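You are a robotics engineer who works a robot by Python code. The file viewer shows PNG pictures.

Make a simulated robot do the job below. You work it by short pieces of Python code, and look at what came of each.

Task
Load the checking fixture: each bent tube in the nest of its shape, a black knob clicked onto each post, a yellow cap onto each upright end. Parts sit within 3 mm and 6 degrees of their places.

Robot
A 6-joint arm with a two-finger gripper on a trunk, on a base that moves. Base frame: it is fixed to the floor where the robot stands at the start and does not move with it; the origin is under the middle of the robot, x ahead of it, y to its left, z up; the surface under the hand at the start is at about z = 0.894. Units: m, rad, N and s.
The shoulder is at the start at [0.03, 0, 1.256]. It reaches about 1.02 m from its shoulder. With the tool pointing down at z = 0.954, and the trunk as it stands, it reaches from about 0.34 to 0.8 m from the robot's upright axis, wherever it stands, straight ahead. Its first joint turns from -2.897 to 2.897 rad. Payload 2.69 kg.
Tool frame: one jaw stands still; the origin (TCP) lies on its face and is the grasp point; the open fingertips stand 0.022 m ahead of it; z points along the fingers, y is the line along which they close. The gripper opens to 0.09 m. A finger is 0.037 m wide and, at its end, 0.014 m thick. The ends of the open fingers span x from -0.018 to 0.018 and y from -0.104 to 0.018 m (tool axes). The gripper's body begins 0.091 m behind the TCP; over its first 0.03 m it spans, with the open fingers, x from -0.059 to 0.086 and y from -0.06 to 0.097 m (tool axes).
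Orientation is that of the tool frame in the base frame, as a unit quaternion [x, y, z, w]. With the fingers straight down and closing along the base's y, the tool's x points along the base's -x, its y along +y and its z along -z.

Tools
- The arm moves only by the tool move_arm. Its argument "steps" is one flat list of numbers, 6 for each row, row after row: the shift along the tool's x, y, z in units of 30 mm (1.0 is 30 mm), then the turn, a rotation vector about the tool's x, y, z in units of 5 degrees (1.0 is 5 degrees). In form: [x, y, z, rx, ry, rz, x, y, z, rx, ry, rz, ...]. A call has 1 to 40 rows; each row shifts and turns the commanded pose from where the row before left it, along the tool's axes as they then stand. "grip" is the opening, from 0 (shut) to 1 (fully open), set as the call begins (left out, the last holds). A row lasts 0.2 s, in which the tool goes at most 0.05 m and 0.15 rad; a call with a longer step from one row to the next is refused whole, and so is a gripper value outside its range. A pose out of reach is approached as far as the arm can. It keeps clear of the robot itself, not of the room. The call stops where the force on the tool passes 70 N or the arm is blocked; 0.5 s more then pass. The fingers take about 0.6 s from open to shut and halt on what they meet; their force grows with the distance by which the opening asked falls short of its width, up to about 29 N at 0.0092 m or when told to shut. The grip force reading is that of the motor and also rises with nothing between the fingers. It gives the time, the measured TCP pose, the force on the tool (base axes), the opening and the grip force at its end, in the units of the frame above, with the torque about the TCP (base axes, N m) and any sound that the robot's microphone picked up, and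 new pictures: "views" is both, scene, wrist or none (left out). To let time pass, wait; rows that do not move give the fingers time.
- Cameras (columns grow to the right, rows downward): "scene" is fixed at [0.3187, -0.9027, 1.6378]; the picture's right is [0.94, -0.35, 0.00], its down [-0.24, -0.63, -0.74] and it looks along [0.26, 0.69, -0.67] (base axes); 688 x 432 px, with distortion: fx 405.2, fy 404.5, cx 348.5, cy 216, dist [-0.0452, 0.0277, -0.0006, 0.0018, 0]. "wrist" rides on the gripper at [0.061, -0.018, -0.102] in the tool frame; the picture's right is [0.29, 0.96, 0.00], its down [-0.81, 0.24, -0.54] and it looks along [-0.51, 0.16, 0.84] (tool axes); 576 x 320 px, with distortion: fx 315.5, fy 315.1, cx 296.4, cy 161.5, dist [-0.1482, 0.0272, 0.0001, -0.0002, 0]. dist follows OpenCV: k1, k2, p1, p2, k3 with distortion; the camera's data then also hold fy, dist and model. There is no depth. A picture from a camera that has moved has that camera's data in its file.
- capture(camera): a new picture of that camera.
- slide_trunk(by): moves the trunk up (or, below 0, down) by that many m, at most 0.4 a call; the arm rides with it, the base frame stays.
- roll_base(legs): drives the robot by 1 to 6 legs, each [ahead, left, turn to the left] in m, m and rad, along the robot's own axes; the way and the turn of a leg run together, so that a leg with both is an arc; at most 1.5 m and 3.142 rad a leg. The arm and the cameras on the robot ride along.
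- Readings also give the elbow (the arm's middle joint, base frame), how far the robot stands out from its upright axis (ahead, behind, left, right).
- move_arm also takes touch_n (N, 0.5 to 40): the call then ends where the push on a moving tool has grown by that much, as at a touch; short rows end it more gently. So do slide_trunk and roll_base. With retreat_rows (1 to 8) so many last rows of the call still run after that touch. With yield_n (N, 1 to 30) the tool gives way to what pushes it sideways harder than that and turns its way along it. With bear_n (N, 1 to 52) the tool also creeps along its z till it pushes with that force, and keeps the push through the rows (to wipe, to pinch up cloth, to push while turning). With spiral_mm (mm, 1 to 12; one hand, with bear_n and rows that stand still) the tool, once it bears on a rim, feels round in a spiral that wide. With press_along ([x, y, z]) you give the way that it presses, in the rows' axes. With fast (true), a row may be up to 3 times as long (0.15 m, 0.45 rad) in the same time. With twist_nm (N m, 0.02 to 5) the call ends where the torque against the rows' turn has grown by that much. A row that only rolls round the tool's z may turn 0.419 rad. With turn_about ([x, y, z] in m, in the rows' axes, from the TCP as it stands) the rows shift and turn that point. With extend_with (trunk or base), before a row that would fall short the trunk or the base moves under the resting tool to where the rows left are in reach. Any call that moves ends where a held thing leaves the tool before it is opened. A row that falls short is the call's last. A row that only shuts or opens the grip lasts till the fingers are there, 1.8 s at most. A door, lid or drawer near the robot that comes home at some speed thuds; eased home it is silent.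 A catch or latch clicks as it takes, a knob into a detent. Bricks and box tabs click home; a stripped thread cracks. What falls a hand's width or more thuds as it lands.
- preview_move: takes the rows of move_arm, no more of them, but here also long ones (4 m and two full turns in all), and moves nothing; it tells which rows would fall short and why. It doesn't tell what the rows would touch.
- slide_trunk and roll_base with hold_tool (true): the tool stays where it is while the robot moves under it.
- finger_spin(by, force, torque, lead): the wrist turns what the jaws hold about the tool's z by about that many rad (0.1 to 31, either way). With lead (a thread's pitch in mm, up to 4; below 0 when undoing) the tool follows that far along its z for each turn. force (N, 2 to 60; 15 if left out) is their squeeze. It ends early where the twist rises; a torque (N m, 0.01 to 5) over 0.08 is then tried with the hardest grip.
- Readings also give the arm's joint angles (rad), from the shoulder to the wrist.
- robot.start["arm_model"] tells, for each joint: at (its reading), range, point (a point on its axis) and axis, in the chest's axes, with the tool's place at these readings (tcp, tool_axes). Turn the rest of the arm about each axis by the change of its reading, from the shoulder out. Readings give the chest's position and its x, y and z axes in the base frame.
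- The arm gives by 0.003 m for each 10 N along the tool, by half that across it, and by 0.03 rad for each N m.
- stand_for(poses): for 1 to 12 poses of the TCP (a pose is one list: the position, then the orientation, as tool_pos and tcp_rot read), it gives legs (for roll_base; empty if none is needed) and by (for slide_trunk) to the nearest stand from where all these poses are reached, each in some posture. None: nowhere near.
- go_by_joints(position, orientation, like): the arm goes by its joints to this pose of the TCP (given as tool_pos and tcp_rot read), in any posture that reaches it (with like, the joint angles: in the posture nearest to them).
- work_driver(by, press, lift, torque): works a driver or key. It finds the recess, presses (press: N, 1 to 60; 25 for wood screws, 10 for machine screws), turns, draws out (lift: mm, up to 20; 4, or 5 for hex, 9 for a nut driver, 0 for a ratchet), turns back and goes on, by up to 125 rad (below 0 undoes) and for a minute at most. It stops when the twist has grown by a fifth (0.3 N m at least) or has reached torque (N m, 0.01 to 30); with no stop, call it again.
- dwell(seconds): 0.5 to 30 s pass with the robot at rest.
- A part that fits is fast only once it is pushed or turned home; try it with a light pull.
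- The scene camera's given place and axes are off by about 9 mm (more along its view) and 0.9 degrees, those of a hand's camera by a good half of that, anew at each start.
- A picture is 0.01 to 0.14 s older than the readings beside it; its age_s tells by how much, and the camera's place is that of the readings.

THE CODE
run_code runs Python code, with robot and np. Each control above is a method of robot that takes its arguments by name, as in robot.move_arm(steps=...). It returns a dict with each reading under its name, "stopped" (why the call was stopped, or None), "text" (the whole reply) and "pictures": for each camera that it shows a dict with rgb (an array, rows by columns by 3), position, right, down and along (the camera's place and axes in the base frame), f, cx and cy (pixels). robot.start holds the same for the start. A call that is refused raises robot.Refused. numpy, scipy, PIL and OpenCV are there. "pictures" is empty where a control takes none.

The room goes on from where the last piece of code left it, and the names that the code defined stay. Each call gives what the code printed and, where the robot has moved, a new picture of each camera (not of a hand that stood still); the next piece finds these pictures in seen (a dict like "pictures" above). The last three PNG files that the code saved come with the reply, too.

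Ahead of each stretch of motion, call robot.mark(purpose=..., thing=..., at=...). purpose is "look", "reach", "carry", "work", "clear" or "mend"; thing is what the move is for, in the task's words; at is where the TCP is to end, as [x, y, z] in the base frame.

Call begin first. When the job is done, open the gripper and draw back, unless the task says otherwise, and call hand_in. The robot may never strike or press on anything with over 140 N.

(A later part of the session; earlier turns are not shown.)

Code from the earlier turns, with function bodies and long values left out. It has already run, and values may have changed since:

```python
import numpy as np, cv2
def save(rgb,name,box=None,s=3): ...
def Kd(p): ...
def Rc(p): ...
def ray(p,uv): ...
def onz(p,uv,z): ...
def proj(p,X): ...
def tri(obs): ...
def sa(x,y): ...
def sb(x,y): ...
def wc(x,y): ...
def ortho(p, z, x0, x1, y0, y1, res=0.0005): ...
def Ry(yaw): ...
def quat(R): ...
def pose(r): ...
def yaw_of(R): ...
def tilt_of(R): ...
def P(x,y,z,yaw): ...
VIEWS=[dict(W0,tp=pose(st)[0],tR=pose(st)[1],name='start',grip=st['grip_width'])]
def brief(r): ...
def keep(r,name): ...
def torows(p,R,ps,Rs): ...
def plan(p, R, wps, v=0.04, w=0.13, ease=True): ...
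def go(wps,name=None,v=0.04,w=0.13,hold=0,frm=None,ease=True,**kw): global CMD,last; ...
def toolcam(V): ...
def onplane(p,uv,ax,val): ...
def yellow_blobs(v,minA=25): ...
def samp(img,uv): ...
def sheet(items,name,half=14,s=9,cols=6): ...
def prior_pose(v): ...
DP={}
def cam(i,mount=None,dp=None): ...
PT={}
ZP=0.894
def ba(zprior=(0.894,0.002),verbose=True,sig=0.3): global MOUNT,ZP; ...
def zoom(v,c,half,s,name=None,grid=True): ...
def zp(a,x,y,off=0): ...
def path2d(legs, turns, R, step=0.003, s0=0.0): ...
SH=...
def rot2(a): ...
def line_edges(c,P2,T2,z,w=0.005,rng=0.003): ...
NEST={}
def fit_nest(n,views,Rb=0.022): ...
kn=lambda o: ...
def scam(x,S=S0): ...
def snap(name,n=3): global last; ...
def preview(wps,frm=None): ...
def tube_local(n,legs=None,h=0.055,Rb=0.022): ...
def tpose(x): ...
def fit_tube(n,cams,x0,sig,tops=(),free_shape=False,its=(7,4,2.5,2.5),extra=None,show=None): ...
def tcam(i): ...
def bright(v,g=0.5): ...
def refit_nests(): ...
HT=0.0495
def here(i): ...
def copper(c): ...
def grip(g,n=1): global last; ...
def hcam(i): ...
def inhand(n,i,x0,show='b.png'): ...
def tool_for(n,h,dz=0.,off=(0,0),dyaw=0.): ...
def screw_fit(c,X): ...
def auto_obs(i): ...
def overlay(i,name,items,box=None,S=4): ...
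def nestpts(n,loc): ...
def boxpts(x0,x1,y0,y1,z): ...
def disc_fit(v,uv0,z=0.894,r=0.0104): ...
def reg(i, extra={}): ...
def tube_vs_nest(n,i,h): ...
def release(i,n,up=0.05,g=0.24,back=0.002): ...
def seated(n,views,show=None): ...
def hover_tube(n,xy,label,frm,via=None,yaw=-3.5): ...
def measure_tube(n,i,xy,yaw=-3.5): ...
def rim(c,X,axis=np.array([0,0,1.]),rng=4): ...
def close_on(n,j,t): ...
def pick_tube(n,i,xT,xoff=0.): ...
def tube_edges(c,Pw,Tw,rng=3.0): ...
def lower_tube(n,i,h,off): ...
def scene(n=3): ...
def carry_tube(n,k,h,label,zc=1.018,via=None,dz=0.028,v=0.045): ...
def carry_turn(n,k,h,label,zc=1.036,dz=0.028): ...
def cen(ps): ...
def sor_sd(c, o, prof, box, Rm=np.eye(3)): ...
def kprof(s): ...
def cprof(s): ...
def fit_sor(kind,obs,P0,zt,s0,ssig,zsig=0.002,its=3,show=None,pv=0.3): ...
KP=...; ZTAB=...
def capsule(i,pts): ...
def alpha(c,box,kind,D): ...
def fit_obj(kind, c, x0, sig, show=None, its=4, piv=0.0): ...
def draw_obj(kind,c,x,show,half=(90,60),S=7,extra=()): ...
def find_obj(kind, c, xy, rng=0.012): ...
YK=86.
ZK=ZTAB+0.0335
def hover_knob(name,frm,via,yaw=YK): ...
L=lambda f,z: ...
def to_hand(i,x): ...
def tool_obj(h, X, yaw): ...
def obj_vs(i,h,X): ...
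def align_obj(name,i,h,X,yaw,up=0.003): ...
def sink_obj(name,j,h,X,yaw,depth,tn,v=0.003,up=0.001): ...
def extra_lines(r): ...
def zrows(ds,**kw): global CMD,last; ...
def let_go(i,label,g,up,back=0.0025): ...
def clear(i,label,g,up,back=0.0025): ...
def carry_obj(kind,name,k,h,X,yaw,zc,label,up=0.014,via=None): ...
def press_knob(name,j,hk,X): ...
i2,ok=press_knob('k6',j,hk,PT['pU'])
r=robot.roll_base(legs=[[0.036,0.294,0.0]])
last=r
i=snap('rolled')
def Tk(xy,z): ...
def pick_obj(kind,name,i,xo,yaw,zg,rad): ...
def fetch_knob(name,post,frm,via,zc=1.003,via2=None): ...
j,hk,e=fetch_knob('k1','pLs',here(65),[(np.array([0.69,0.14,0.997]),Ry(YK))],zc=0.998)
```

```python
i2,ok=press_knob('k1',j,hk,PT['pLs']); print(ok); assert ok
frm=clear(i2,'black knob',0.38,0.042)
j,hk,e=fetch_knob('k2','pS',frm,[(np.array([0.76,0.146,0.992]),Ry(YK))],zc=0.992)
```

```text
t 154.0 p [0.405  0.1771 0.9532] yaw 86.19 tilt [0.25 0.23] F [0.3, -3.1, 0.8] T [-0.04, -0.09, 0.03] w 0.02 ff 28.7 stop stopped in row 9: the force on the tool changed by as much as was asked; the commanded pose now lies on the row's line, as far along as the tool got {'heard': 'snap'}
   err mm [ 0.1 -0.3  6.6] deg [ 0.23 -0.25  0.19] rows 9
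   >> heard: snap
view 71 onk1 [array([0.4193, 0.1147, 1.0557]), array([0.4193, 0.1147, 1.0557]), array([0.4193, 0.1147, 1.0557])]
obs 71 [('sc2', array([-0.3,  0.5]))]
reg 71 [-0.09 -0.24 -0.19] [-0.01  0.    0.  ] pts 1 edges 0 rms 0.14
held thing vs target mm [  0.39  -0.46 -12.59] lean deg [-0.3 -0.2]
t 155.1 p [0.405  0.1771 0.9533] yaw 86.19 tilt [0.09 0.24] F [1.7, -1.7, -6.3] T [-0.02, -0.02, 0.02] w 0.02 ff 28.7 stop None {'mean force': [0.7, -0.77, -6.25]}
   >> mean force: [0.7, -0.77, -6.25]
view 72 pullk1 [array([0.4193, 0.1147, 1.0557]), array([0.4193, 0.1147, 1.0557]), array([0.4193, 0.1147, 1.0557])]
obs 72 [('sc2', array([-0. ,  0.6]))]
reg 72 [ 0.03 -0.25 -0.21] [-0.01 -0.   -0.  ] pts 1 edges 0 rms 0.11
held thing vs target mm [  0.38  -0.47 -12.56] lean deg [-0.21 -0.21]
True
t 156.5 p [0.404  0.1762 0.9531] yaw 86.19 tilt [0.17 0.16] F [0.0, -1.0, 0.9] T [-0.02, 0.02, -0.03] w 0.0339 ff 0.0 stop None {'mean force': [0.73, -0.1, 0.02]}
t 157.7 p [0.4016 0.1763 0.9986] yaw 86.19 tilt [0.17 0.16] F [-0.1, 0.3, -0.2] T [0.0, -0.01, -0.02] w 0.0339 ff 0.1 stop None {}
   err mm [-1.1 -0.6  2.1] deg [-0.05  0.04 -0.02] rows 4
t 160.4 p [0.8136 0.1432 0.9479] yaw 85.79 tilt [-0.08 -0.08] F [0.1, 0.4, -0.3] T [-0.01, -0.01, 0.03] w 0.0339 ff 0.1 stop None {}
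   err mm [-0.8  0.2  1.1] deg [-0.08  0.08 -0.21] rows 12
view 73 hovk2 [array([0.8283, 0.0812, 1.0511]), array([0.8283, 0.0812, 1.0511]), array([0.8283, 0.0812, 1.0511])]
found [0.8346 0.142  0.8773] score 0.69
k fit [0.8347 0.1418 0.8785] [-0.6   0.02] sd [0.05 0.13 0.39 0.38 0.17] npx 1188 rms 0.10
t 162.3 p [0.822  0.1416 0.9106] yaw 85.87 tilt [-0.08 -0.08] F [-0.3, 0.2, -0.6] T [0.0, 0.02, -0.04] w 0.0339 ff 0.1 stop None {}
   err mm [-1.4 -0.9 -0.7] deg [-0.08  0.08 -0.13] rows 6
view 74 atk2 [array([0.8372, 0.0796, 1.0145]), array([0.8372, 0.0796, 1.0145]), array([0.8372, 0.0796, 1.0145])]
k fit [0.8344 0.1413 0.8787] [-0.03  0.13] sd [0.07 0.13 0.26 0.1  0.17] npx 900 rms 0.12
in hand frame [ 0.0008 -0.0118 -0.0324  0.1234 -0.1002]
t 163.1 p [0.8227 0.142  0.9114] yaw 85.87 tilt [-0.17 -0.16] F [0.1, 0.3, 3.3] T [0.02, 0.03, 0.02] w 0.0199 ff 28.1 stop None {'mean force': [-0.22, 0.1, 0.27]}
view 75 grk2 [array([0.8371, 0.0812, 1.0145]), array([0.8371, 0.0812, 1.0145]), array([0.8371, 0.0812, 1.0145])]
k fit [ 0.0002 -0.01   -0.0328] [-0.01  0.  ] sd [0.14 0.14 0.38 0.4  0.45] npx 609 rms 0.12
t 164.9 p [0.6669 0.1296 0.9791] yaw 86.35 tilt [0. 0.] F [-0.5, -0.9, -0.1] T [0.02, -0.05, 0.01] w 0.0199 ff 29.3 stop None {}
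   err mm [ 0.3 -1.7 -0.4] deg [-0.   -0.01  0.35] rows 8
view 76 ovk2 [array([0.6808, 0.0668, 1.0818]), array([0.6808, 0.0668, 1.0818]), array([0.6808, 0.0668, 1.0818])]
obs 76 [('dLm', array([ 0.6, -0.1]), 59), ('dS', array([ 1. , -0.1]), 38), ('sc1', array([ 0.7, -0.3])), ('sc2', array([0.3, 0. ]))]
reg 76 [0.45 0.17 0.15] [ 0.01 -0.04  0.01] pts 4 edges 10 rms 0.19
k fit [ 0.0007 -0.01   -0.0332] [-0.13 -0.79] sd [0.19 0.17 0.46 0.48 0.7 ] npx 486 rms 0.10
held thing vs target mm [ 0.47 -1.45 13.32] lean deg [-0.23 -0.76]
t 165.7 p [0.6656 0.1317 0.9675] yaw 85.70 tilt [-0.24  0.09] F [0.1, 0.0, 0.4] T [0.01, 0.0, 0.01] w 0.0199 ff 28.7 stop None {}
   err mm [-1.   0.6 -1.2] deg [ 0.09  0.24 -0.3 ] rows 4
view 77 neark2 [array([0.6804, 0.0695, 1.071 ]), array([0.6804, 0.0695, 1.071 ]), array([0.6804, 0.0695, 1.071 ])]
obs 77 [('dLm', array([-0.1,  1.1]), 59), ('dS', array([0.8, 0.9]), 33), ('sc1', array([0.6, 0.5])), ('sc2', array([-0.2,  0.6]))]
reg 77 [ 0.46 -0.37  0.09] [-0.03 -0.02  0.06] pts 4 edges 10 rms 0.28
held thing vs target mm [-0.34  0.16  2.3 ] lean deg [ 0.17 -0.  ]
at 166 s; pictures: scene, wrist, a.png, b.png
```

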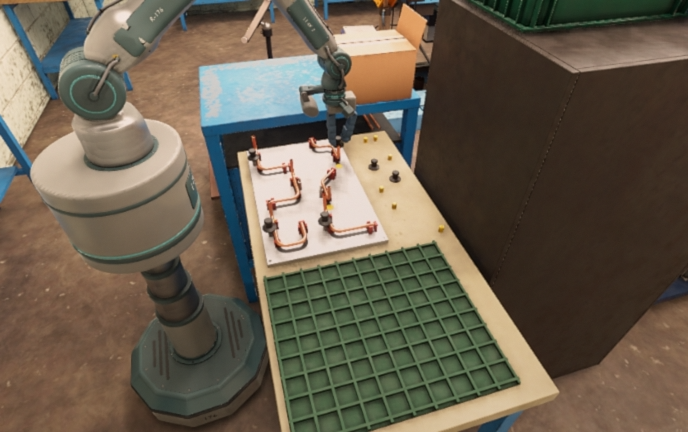

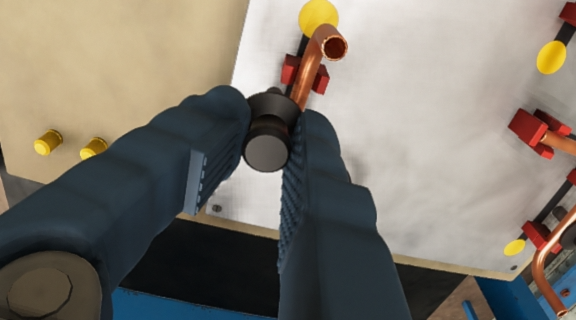

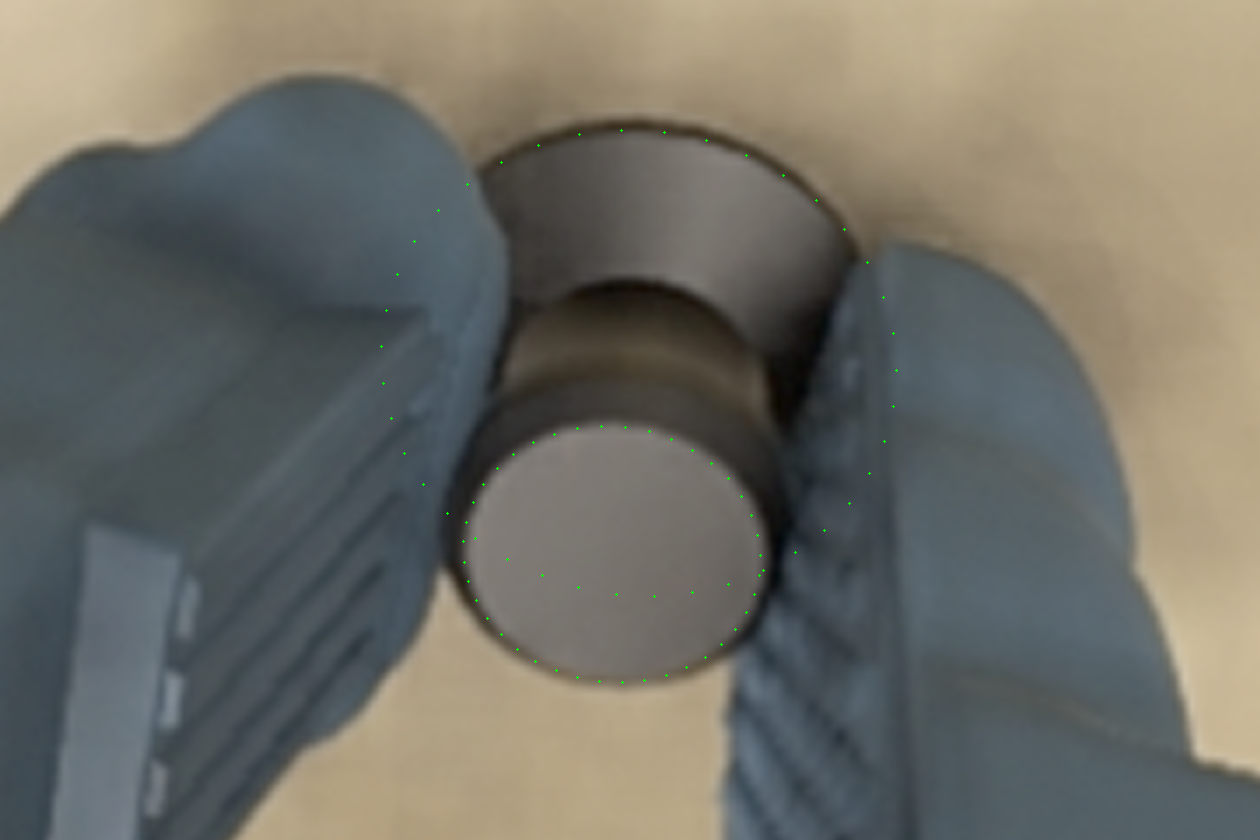

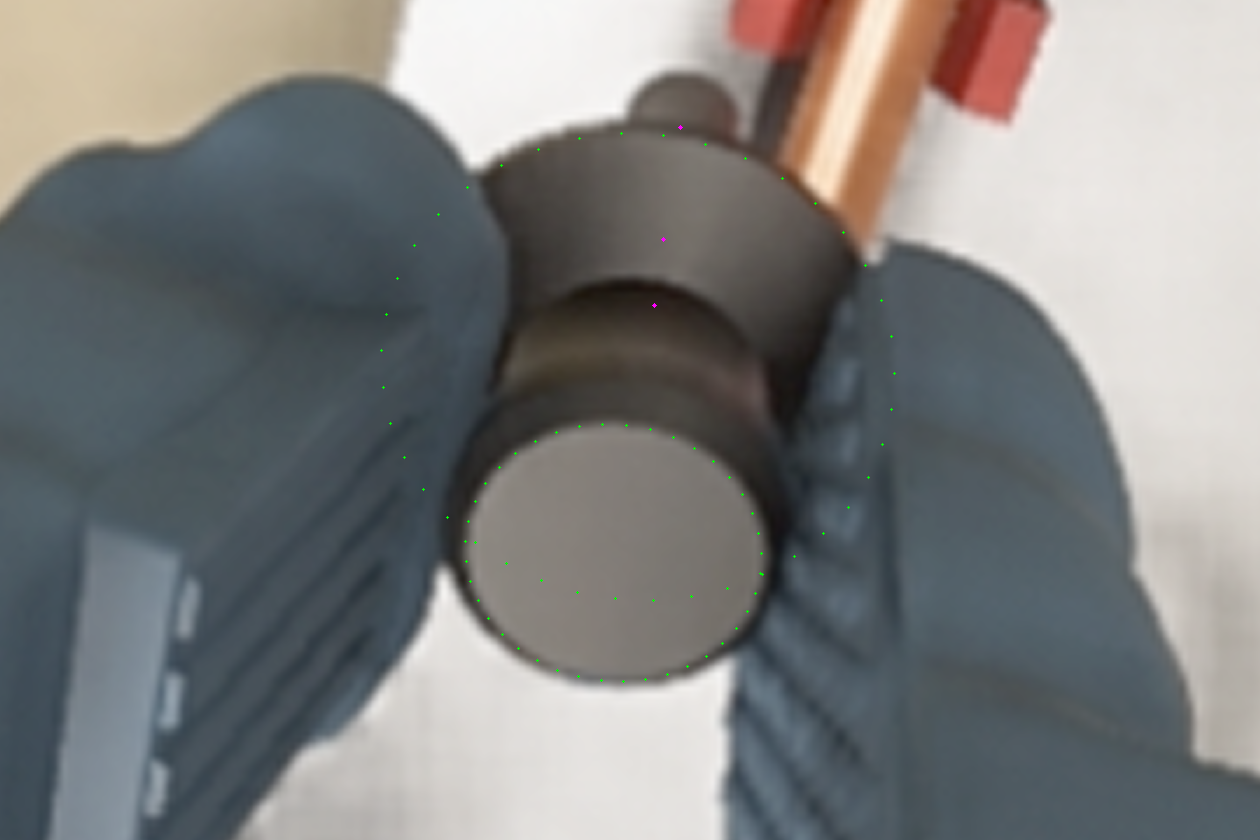

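```python
i2,ok=press_knob('k2',j,hk,PT['pS']); print(ok); assert ok
frm=clear(i2,'black knob',0.38,0.040)
j,hk,e=fetch_knob('k3','pLm',frm,[(np.array([0.728,0.08,0.993]),Ry(YK))],zc=1.0)
```

```text
t 168.1 p [0.6664 0.1295 0.9526] yaw 85.87 tilt [ 0.4 -0.1] F [0.1, -1.8, 0.9] T [-0.01, -0.04, 0.03] w 0.0199 ff 29.4 stop stopped in row 9: the force on the tool changed by as much as was asked; the commanded pose now lies on the row's line, as far along as the tool got {'heard': 'snap'}
   err mm [-0.2 -1.6  5.9] deg [-0.1  -0.4  -0.13] rows 9
   >> heard: snap
view 78 onk2 [array([0.6785, 0.0683, 1.056 ]), array([0.6785, 0.0683, 1.056 ]), array([0.6785, 0.0683, 1.056 ])]
obs 78 [('dLm', array([ 0.5, -1.3]), 42), ('dS', array([ 1.8, -1.4]), 39), ('sc1', array([ 1.5, -0.8])), ('sc2', array([ 0.9, -1. ]))]
reg 78 [0.82 0.78 0.57] [-0.04  0.03 -0.03] pts 4 edges 5 rms 0.42
held thing vs target mm [  0.19  -0.68 -12.24] lean deg [-0.34  0.19]
t 169.1 p [0.6664 0.1295 0.9526] yaw 85.87 tilt [ 0.24 -0.09] F [-0.5, -2.3, -4.2] T [0.02, 0.0, -0.02] w 0.0199 ff 29.3 stop None {'mean force': [-0.51, -2.52, -4.62]}
   >> mean force: [-0.51, -2.52, -4.62]
view 79 pullk2 [array([0.6787, 0.0683, 1.056 ]), array([0.6787, 0.0683, 1.056 ]), array([0.6787, 0.0683, 1.056 ])]
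obs 79 [('dLm', array([ 0.8, -1.1]), 42), ('dS', array([ 2. , -1.3]), 39), ('sc1', array([ 1.5, -0.8])), ('sc2', array([ 1.1, -0.7]))]
reg 79 [0.86 0.79 0.49] [-0.04 -0.01 -0.02] pts 4 edges 5 rms 0.40
held thing vs target mm [  0.2   -0.66 -12.32] lean deg [-0.27  0.19]
True
t 170.6 p [0.6659 0.1299 0.9525] yaw 85.95 tilt [ 0.07 -0.25] F [-2.0, -1.6, -0.2] T [-0.02, 0.04, 0.01] w 0.0342 ff 0.1 stop None {'mean force': [-1.43, -1.66, 0.26]}
t 171.7 p [0.6634 0.1332 0.9947] yaw 85.95 tilt [ 0.16 -0.17] F [-0.7, -0.3, 0.1] T [-0.03, -0.01, 0.0] w 0.0342 ff 0.1 stop None {}
   err mm [-0.8  2.5 -0.1] deg [0.02 0.12 0.12] rows 4
t 173.3 p [0.7534 0.0583 0.947 ] yaw 86.35 tilt [-0.07  0.41] F [-1.2, 0.3, 0.4] T [-0.02, 0.01, 0.0] w 0.0342 ff 0.0 stop None {}
   err mm [-0.5  1.3  0.2] deg [0.41 0.07 0.35] rows 6
view 80 hovk3 [array([ 0.7676, -0.0044,  1.0492]), array([ 0.7676, -0.0044,  1.0492]), array([ 0.7676, -0.0044,  1.0492])]
found [0.7681 0.057  0.8773] score 0.60
k fit [0.7685 0.0566 0.8786] [-0.65 -0.03] sd [0.05 0.13 0.38 0.39 0.17] npx 1194 rms 0.10
Traceback (most recent call last):
  File "code68", line 4, in <module>
    j,hk,e=fetch_knob('k3','pLm',frm,[(np.array([0.728,0.08,0.993]),Ry(YK))],zc=1.0)
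           ~~~~~~~~~~^^^^^^^^^^^^^^^^^^^^^^^^^^^^^^^^^^^^^^^^^^^^^^^^^^^^^^^^^^^^^^^
  File "code66", line 13, in fetch_knob
    i,sc,xo=hover_knob(name,frm,via); assert sc>0.6
                                             ^^^^^^
AssertionError
at 173 s; pictures: scene, wrist, a.png
```

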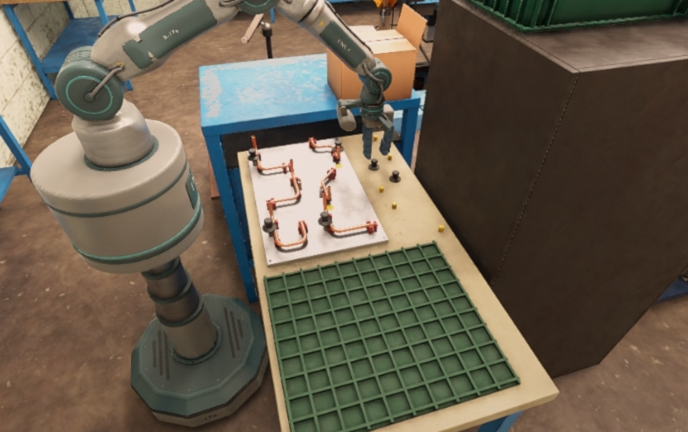

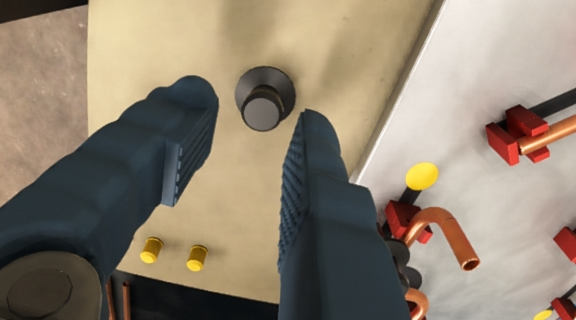

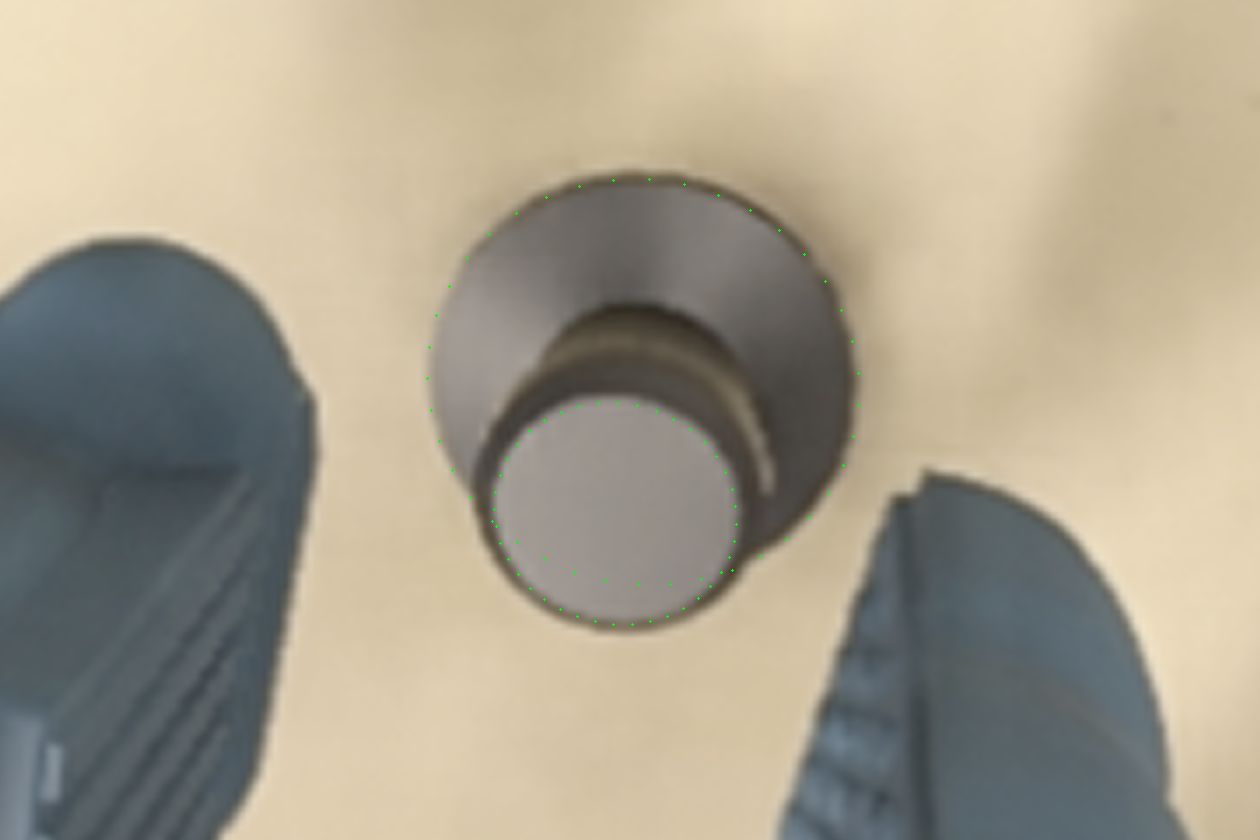

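```python
def take_knob(name,post,i,xo,zc,via2=None):
    k,h=pick_obj('k',name,i,xo,YK,ZK+0.0005,0.0105); assert 0.019<last['grip_width']<0.022
    i,h2=carry_obj('k',name,k,h,PT[post],YK,zc,'black knob',via=via2)
    hk=np.r_[h[:3]*0.6+h2[:3]*0.4,0,0]; assert np.linalg.norm(h[:3]-h2[:3])<0.0015
    j,e=align_obj(name,i,hk,PT[post],YK); return j,hk,e
j,hk,e=take_knob('k3','pLm',80,np.array([0.7685,0.0566,0.8786,0,0]),1.0)
```

```text
t 174.6 p [0.7575 0.0576 0.9108] yaw 85.87 tilt [-0.01 -0.16] F [1.2, 0.0, -0.4] T [0.04, 0.02, 0.0] w 0.0342 ff 0.1 stop None {}
   err mm [ 0.3  0.2 -0.5] deg [-0.16  0.01 -0.13] rows 6
view 81 atk3 [array([ 0.7713, -0.0047,  1.0138]), array([ 0.7713, -0.0047,  1.0138]), array([ 0.7713, -0.0047,  1.0138])]
k fit [0.7685 0.0564 0.8785] [-0.03  0.18] sd [0.07 0.13 0.26 0.11 0.2 ] npx 926 rms 0.12
in hand frame [ 0.     -0.0109 -0.0323  0.2589 -0.1585]
t 175.6 p [0.7575 0.0579 0.9107] yaw 85.87 tilt [-0.01 -0.16] F [-0.3, -0.5, -0.3] T [-0.02, 0.0, 0.03] w 0.0203 ff 29.0 stop None {'mean force': [-0.07, 0.14, -0.21]}
view 82 grk3 [array([ 0.7714, -0.0044,  1.0136]), array([ 0.7714, -0.0044,  1.0136]), array([ 0.7714, -0.0044,  1.0136])]
k fit [-0.0004 -0.0102 -0.032 ] [-0.15  0.19] sd [0.15 0.16 0.39 0.45 0.48] npx 578 rms 0.12
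t 178.6 p [0.5072 0.0137 0.9792] yaw 86.03 tilt [0.09 0.24] F [-0.3, 0.4, 0.9] T [-0.02, 0.01, -0.01] w 0.0203 ff 28.5 stop None {}
   err mm [-0.1  0.2  0.5] deg [ 0.04 -0.22  0.03] rows 10
view 83 ovk3 [array([ 0.522 , -0.0494,  1.0813]), array([ 0.522 , -0.0494,  1.0813]), array([ 0.522 , -0.0494,  1.0813])]
obs 83 [('dS', array([1. , 1.2]), 59)]
reg 83 [ 0.6  -0.7  -0.01] [-0.01 -0.01 -0.04] pts 1 edges 1 rms 0.17
k fit [ 0.0001 -0.01   -0.0325] [ 0.09 -0.66] sd [0.28 0.23 0.53 0.56 0.85] npx 396 rms 0.07
held thing vs target mm [ 0.92 -0.35 13.78] lean deg [-0.08 -0.9 ]
t 179.5 p [0.5063 0.0133 0.9688] yaw 86.03 tilt [0.09 0.24] F [-0.2, -0.7, -0.2] T [0.01, 0.03, 0.0] w 0.0203 ff 28.7 stop None {}
   err mm [-1.  -0.1  0.9] deg [ 0.24 -0.09  0.03] rows 4
view 84 neark3 [array([ 0.5216, -0.0485,  1.0712]), array([ 0.5216, -0.0485,  1.0712]), array([ 0.5216, -0.0485,  1.0712])]
obs 84 [('dS', array([0.5, 1.1]), 59)]
reg 84 [ 0.29 -0.64 -0.1 ] [-0.01 -0.   -0.03] pts 1 edges 0 rms 0.09
held thing vs target mm [ 0.06 -0.36  3.75] lean deg [-0.08 -0.22]
at 180 s; pictures: scene, wrist, a.png, b.png
```

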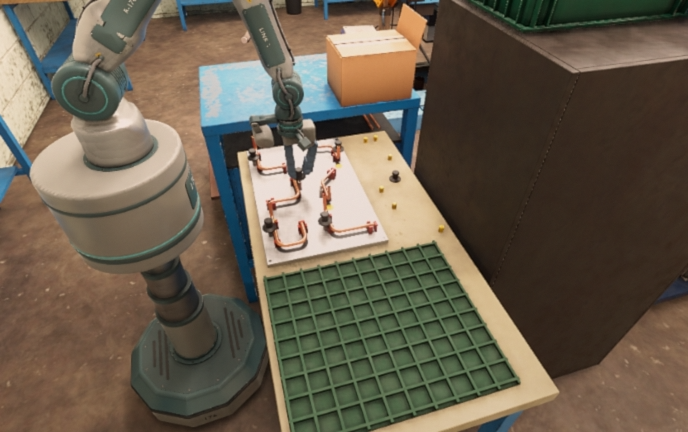

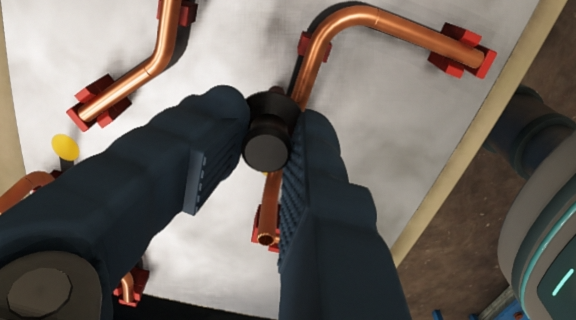

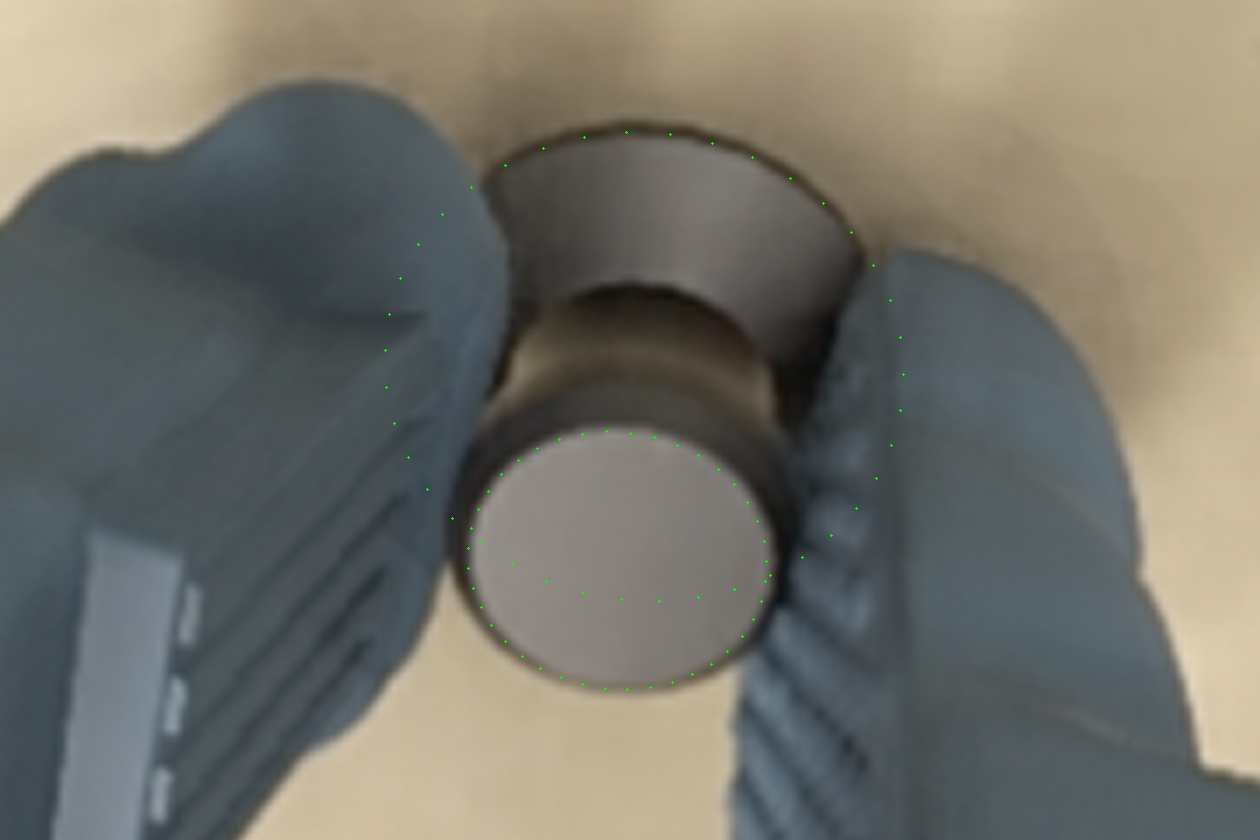

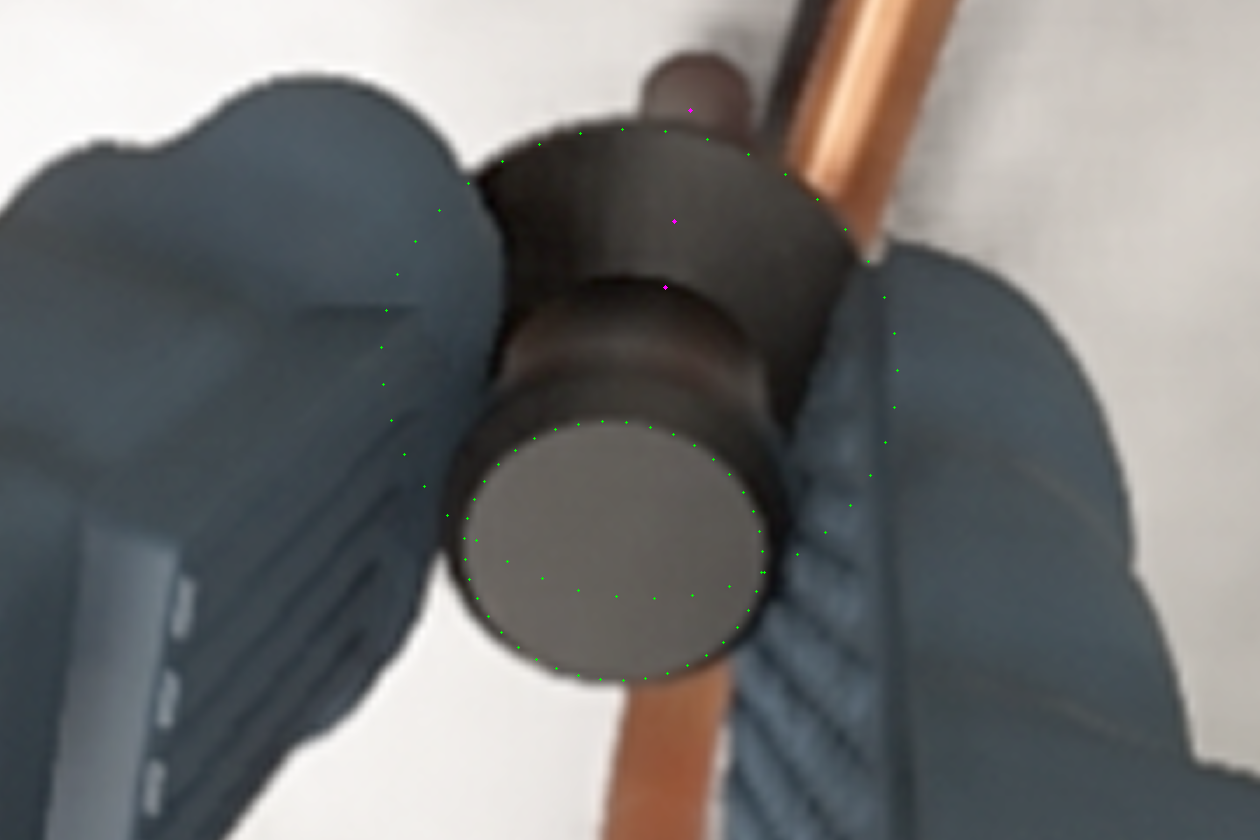

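```python
i2,ok=press_knob('k3',j,hk,PT['pLm']); print(ok); assert ok
frm=clear(i2,'black knob',0.38,0.040)
i,sc,xo=hover_knob('k4',frm,[(np.array([0.735,-0.015,0.992]),Ry(YK))]); assert sc>0.45
j,hk,e=take_knob('k4','pJ',i,xo,0.995)
```

```text
t 181.8 p [0.5064 0.013  0.9524] yaw 85.95 tilt [-0.17 -0.16] F [-1.9, -3.6, 1.2] T [0.03, -0.03, -0.07] w 0.0203 ff 28.4 stop stopped in row 9: the force on the tool changed by as much as was asked; the commanded pose now lies on the row's line, as far along as the tool got {'heard': 'snap'}
   err mm [-0.9 -0.4  6.5] deg [-0.16  0.17 -0.05] rows 9
   >> heard: snap
view 85 onk3 [array([ 0.5206, -0.0483,  1.0549]), array([ 0.5206, -0.0483,  1.0549]), array([ 0.5206, -0.0483,  1.0549])]
obs 85 [('dS', array([1.6, 0.6]), 51)]
reg 85 [ 0.9  -0.29  0.17] [-0.   -0.02 -0.03] pts 1 edges 0 rms 0.09
held thing vs target mm [ -0.07  -0.61 -12.54] lean deg [0.11 0.15]
t 182.8 p [0.5064 0.013  0.9524] yaw 85.87 tilt [-0.17 -0.16] F [0.9, -3.9, -4.8] T [0.01, -0.03, -0.03] w 0.0203 ff 29.1 stop None {'mean force': [1.04, -3.88, -5.48]}
   >> mean force: [1.04, -3.88, -5.48]
view 86 pullk3 [array([ 0.5205, -0.0482,  1.055 ]), array([ 0.5205, -0.0482,  1.055 ]), array([ 0.5205, -0.0482,  1.055 ])]
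obs 86 [('dS', array([1.5, 0.5]), 51)]
reg 86 [ 0.81 -0.26  0.17] [-0.   -0.02 -0.03] pts 1 edges 0 rms 0.09
held thing vs target mm [ -0.15  -0.57 -12.49] lean deg [0.09 0.17]
True
t 184.0 p [0.5059 0.0135 0.9522] yaw 85.87 tilt [-0.33 -0.15] F [0.1, 1.0, 1.1] T [-0.02, 0.03, -0.01] w 0.0345 ff 0.1 stop None {'mean force': [-1.12, -0.23, 0.48]}
t 185.2 p [0.5044 0.014  0.9944] yaw 85.87 tilt [-0.17 -0.16] F [1.2, 0.0, -0.3] T [0.0, 0.03, -0.02] w 0.0345 ff 0.2 stop None {}
   err mm [-0.3  0.9  0.5] deg [0.02 0.07 0.03] rows 4
t 187.4 p [ 0.7911 -0.0184  0.9472] yaw 86.35 tilt [-0.49 -0.15] F [-0.5, 0.3, 0.0] T [-0.04, -0.04, -0.01] w 0.0345 ff 0.0 stop None {}
   err mm [-0.2  2.3  0.4] deg [-0.15  0.49  0.35] rows 9
view 87 hovk4 [array([ 0.8055, -0.0809,  1.0498]), array([ 0.8055, -0.0809,  1.0498]), array([ 0.8055, -0.0809,  1.0498])]
found [ 0.8054 -0.0228  0.8773] score 0.71
k fit [ 0.8057 -0.0227  0.8782] [-0.82  0.04] sd [0.05 0.13 0.38 0.39 0.17] npx 1199 rms 0.11
t 189.3 p [ 0.7946 -0.0199  0.9123] yaw 85.95 tilt [0.25 0.23] F [0.3, 0.2, 0.4] T [-0.02, -0.03, -0.04] w 0.0345 ff 0.0 stop None {}
   err mm [0.2 2.  1. ] deg [ 0.23 -0.25 -0.05] rows 6
view 88 atk4 [array([ 0.808 , -0.0824,  1.0136]), array([ 0.808 , -0.0824,  1.0136]), array([ 0.808 , -0.0824,  1.0136])]
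k fit [ 0.8056 -0.0215  0.8793] [-0.02  0.13] sd [0.06 0.13 0.27 0.1  0.16] npx 1053 rms 0.12
in hand frame [-0.0009 -0.0109 -0.0325  0.4234  0.2639]
t 190.1 p [ 0.7944 -0.0198  0.9122] yaw 85.95 tilt [0.17 0.16] F [0.9, 0.3, 0.1] T [-0.03, 0.0, 0.02] w 0.0204 ff 29.0 stop None {'mean force': [-0.06, 0.17, 0.03]}
view 89 grk4 [array([ 0.8078, -0.0824,  1.0135]), array([ 0.8078, -0.0824,  1.0135]), array([ 0.8078, -0.0824,  1.0135])]
k fit [-0.0011 -0.01   -0.0314] [0.13 0.29] sd [0.15 0.14 0.44 0.42 0.55] npx 617 rms 0.12
t 192.4 p [ 0.5543 -0.0397  0.9778] yaw 85.95 tilt [0.17 0.32] F [0.4, -0.2, -0.1] T [-0.01, 0.06, -0.01] w 0.0204 ff 28.9 stop None {}
   err mm [-0.1 -0.2 -0.3] deg [ 0.04 -0.02 -0.05] rows 10
view 90 ovk4 [array([ 0.5692, -0.1031,  1.0814]), array([ 0.5692, -0.1031,  1.0814]), array([ 0.5692, -0.1031,  1.0814])]
obs 90 [('dU', array([-0.8,  0.1]), 53)]
reg 90 [-0.24 -0.23  0.13] [-0.02  0.03 -0.01] pts 1 edges 57 rms 0.17
k fit [-0.0006 -0.0102 -0.032 ] [-0.45 -0.8 ] sd [0.18 0.17 0.51 0.56 0.74] npx 490 rms 0.07
held thing vs target mm [ 0.55 -0.33 13.86] lean deg [-0.7  -1.06]
t 193.5 p [ 0.5546 -0.04    0.9677] yaw 86.44 tilt [-0.17 -0.32] F [-0.2, -0.2, -0.2] T [0.0, -0.02, -0.03] w 0.0204 ff 28.5 stop None {}
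   err mm [ 0.2 -0.4  0.3] deg [-0.32  0.17  0.44] rows 4
view 91 neark4 [array([ 0.5691, -0.1007,  1.0698]), array([ 0.5691, -0.1007,  1.0698]), array([ 0.5691, -0.1007,  1.0698])]
obs 91 [('dU', array([0.8, 0.1]), 42)]
reg 91 [ 0.25  0.16 -0.19] [ 0.02 -0.03  0.03] pts 1 edges 46 rms 0.13
held thing vs target mm [0.3  0.02 2.71] lean deg [0.08 0.23]
at 194 s; pictures: scene, wrist, a.png, b.png
```

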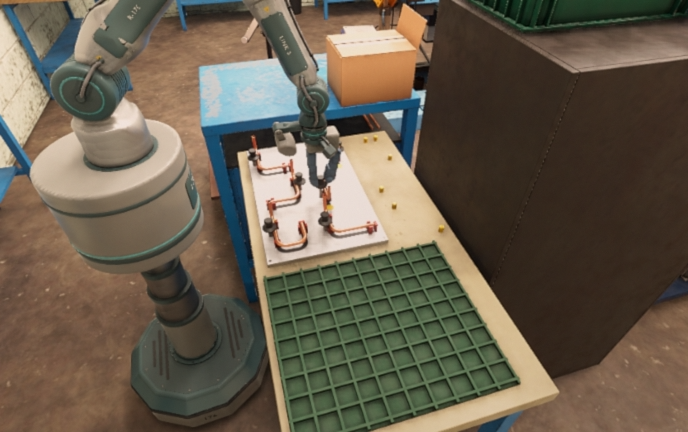

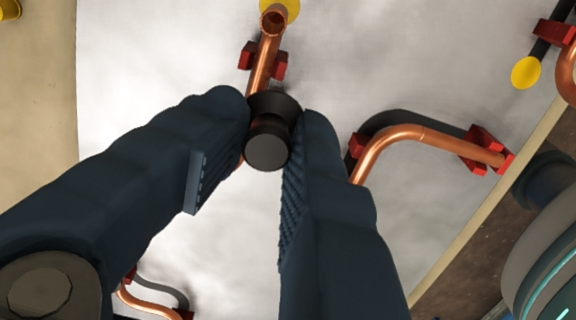

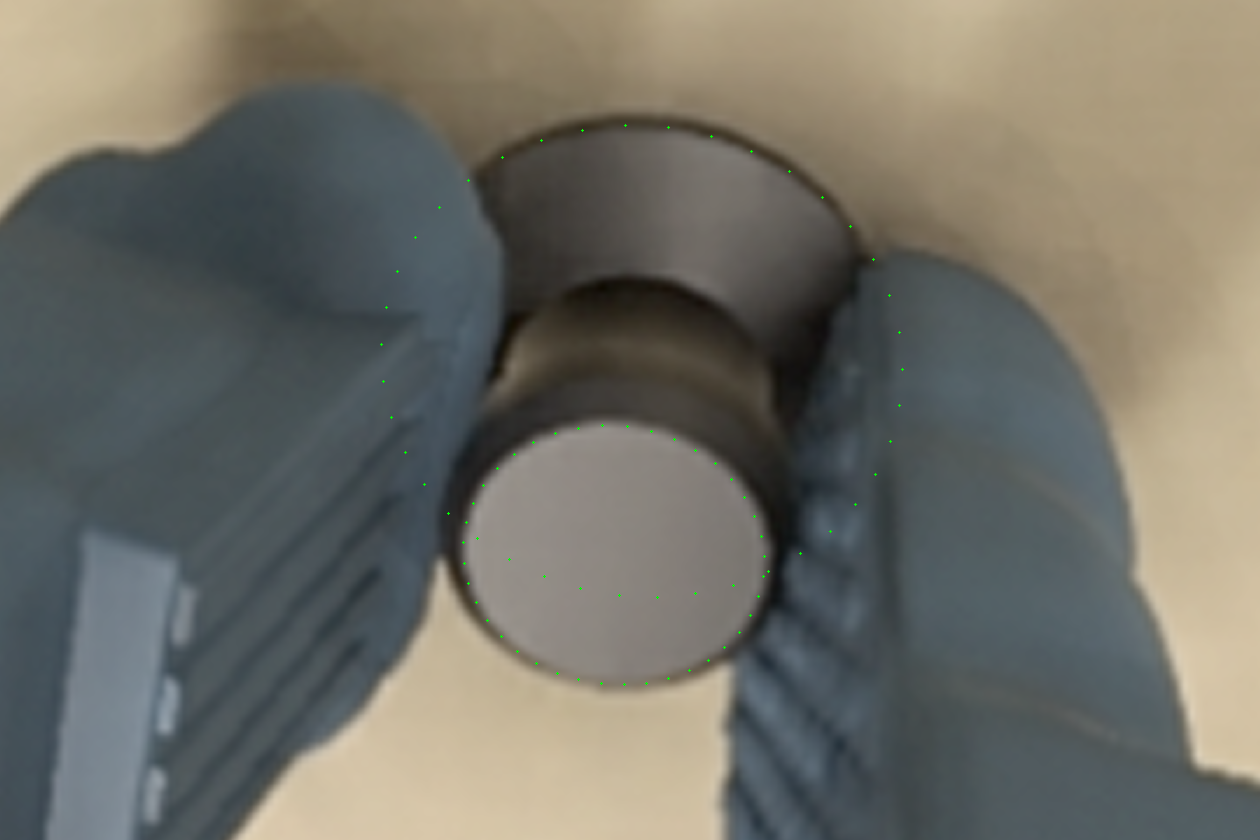

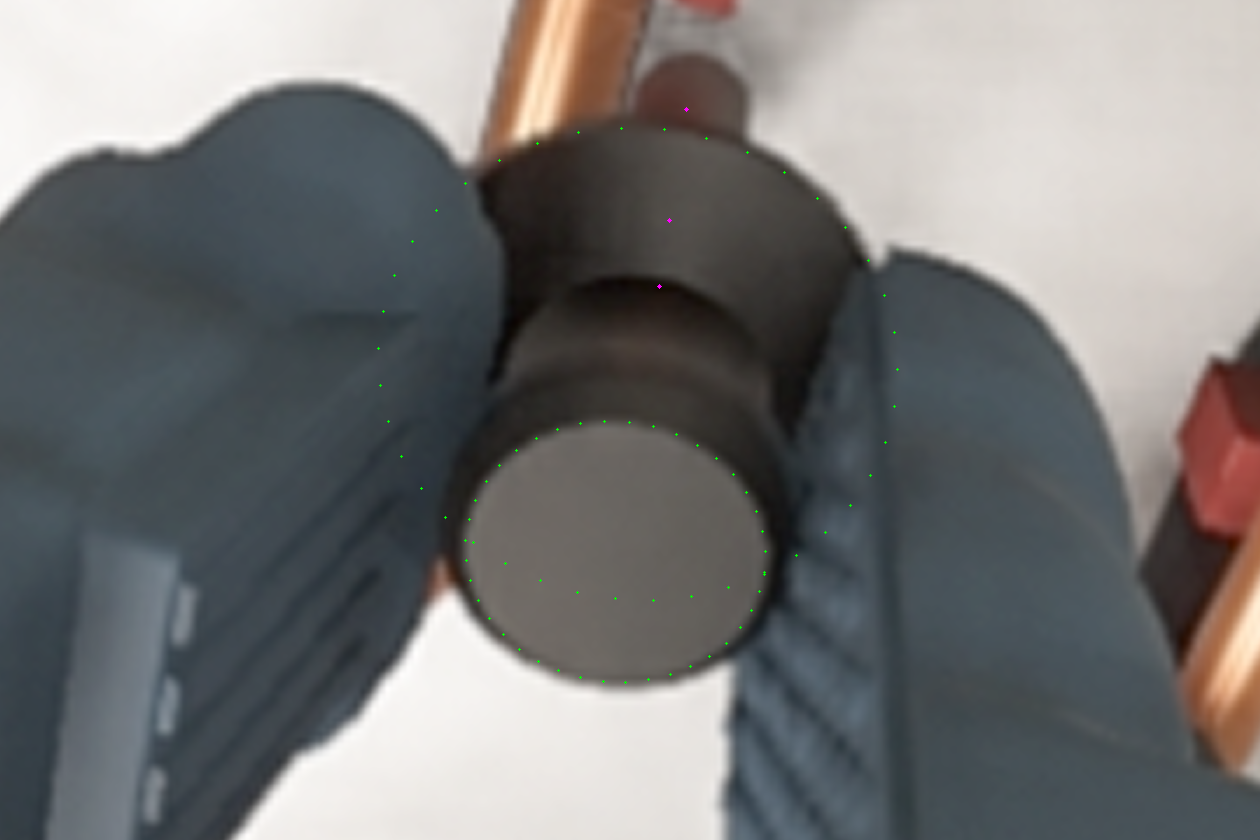

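```python
i2,ok=press_knob('k4',j,hk,PT['pJ']); print(ok); assert ok
frm=clear(i2,'black knob',0.38,0.040); i=snap('offk4'); reg(i); iK=i
TOP={}; items=[]
first={'Ls':13,'Lm':20,'U':28,'Ll':35,'J':42,'S':49}
for n in SH:
    X0=np.r_[NEST[n][:2],ZP+0.0227+HT]; o=[]
    for v in range(first[n],len(VIEWS)):
        if v not in DP: continue
        c=cam(v); cc=(X0-c['position'])@Rc(c)
        if cc[2]<0.03 or np.hypot(cc[0],cc[1])/cc[2]>1.2: continue
        u=proj(c,X0)
        if not(14<u[0]<562 and 14<u[1]<306): continue
        uv,sc=rim(c,X0,rng=5); col=c['rgb'][int(round(uv[1])),int(round(uv[0]))].astype(float)
        if sc>0.2 and col[0]>1.8*col[1] and col[0]>2.5*col[2]: o.append((v,uv))
    keepo=o
    for it in range(3):
        X,e=tri([(cam(v),uv) for v,uv in keepo]); err={v:np.linalg.norm(proj(cam(v),X)-uv) for v,uv in o}; keepo=[(v,uv) for v,uv in o if err[v]<max(1.0,2.5-it)]
    TOP[n]=X; print(n,X,'vs nest mm',((X-X0)*1e3).round(1),{v:round(float(e),1) for v,e in err.items()})
    items+=[(f'{n} {v}',VIEWS[v],proj(cam(v),X)) for v,_ in keepo[-4:]]
sheet(items,'a.png',half=18,s=6,cols=7)
```

```text
t 195.8 p [ 0.5551 -0.0395  0.9531] yaw 85.87 tilt [0.09 0.24] F [-1.0, -0.5, 0.9] T [-0.06, -0.06, -0.01] w 0.0204 ff 29.1 stop stopped in row 9: the force on the tool changed by as much as was asked; the commanded pose now lies on the row's line, as far along as the tool got {'heard': 'snap'}
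   err mm [0.7 0.1 7.7] deg [ 0.24 -0.09 -0.13] rows 9
   >> heard: snap
view 92 onk4 [array([ 0.5682, -0.1032,  1.0544]), array([ 0.5682, -0.1032,  1.0544]), array([ 0.5682, -0.1032,  1.0544])]
obs 92 []
reg 92 [-0.35 -0.12 -0.31] [-0.03  0.    0.03] pts 0 edges 37 rms 0.22
held thing vs target mm [  0.14  -0.54 -12.12] lean deg [-0.14 -0.26]
t 196.8 p [ 0.555  -0.0395  0.9531] yaw 85.87 tilt [0.09 0.24] F [2.7, 0.1, -5.6] T [-0.02, -0.08, -0.01] w 0.0204 ff 28.6 stop None {'mean force': [3.12, 0.36, -5.6]}
   >> mean force: [3.12, 0.36, -5.6]
view 93 pullk4 [array([ 0.5681, -0.1032,  1.0544]), array([ 0.5681, -0.1032,  1.0544]), array([ 0.5681, -0.1032,  1.0544])]
obs 93 []
reg 93 [-0.29 -0.1  -0.3 ] [-0.02 -0.    0.04] pts 0 edges 37 rms 0.22
held thing vs target mm [  0.14  -0.51 -12.12] lean deg [-0.16 -0.27]
True
t 198.0 p [ 0.5532 -0.0402  0.9525] yaw 85.70 tilt [0.02 0.49] F [-1.6, 0.8, 0.2] T [0.03, -0.01, 0.0] w 0.0347 ff 0.0 stop None {'mean force': [-0.5, 0.85, 0.69]}
t 199.3 p [ 0.5507 -0.0389  0.9939] yaw 85.70 tilt [0.09 0.24] F [0.2, 0.1, 1.2] T [0.01, 0.03, 0.0] w 0.0347 ff 0.1 stop None {}
   err mm [-1.3  1.1  0.2] deg [-0.03  0.07 -0.13] rows 4
view 94 offk4 [array([ 0.564 , -0.1025,  1.0976]), array([ 0.564 , -0.1025,  1.0976]), array([ 0.564 , -0.1025,  1.0976])]
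obs 94 [('dU', array([1.3, 0.1]), 59)]
reg 94 [ 0.54  0.3  -0.09] [ 0.07 -0.07  0.09] pts 1 edges 58 rms 0.15
Ls [0.43   0.2232 0.9641] vs nest mm [-0.7 -1.4  0.2] {13: 0.4, 65: 0.1, 69: 0.1, 70: 0.3, 71: 0.2, 72: 0.0}
Lm [0.5092 0.0621 0.9644] vs nest mm [ 0.3 -0.9  0.5] {20: 0.6, 25: 0.4, 28: 0.2, 42: 0.1, 49: 0.3, 83: 0.7, 84: 0.9, 85: 0.6, 86: 0.4}
Ll [ 0.5502 -0.1209  0.9646] vs nest mm [-0.1 -0.4  0.6] {35: 0.3, 46: 0.1, 49: 1.0, 53: 0.8, 54: 0.7, 55: 0.2, 56: 0.3, 57: 0.1}
U [ 0.4111 -0.0954  0.9645] vs nest mm [-0.7 -0.3  0.6] {28: 0.5, 53: 0.3, 54: 0.4, 61: 1.0, 62: 0.3, 63: 0.2, 64: 0.2}
S [0.6601 0.0824 0.9644] vs nest mm [-0.8  0.8  0.5] {49: 0.3, 76: 0.3, 77: 0.1, 78: 0.4, 79: 0.1}
J [ 0.5722 -0.0923  0.9646] vs nest mm [-0.2  0.   0.6] {42: 0.5, 46: 1.4, 49: 0.3, 53: 0.5, 54: 0.6, 55: 0.1, 56: 0.3, 57: 0.1, 90: 0.6, 91: 1.1, 92: 0.6, 93: 0.8}
at 199 s; pictures: scene, wrist, a.png
```

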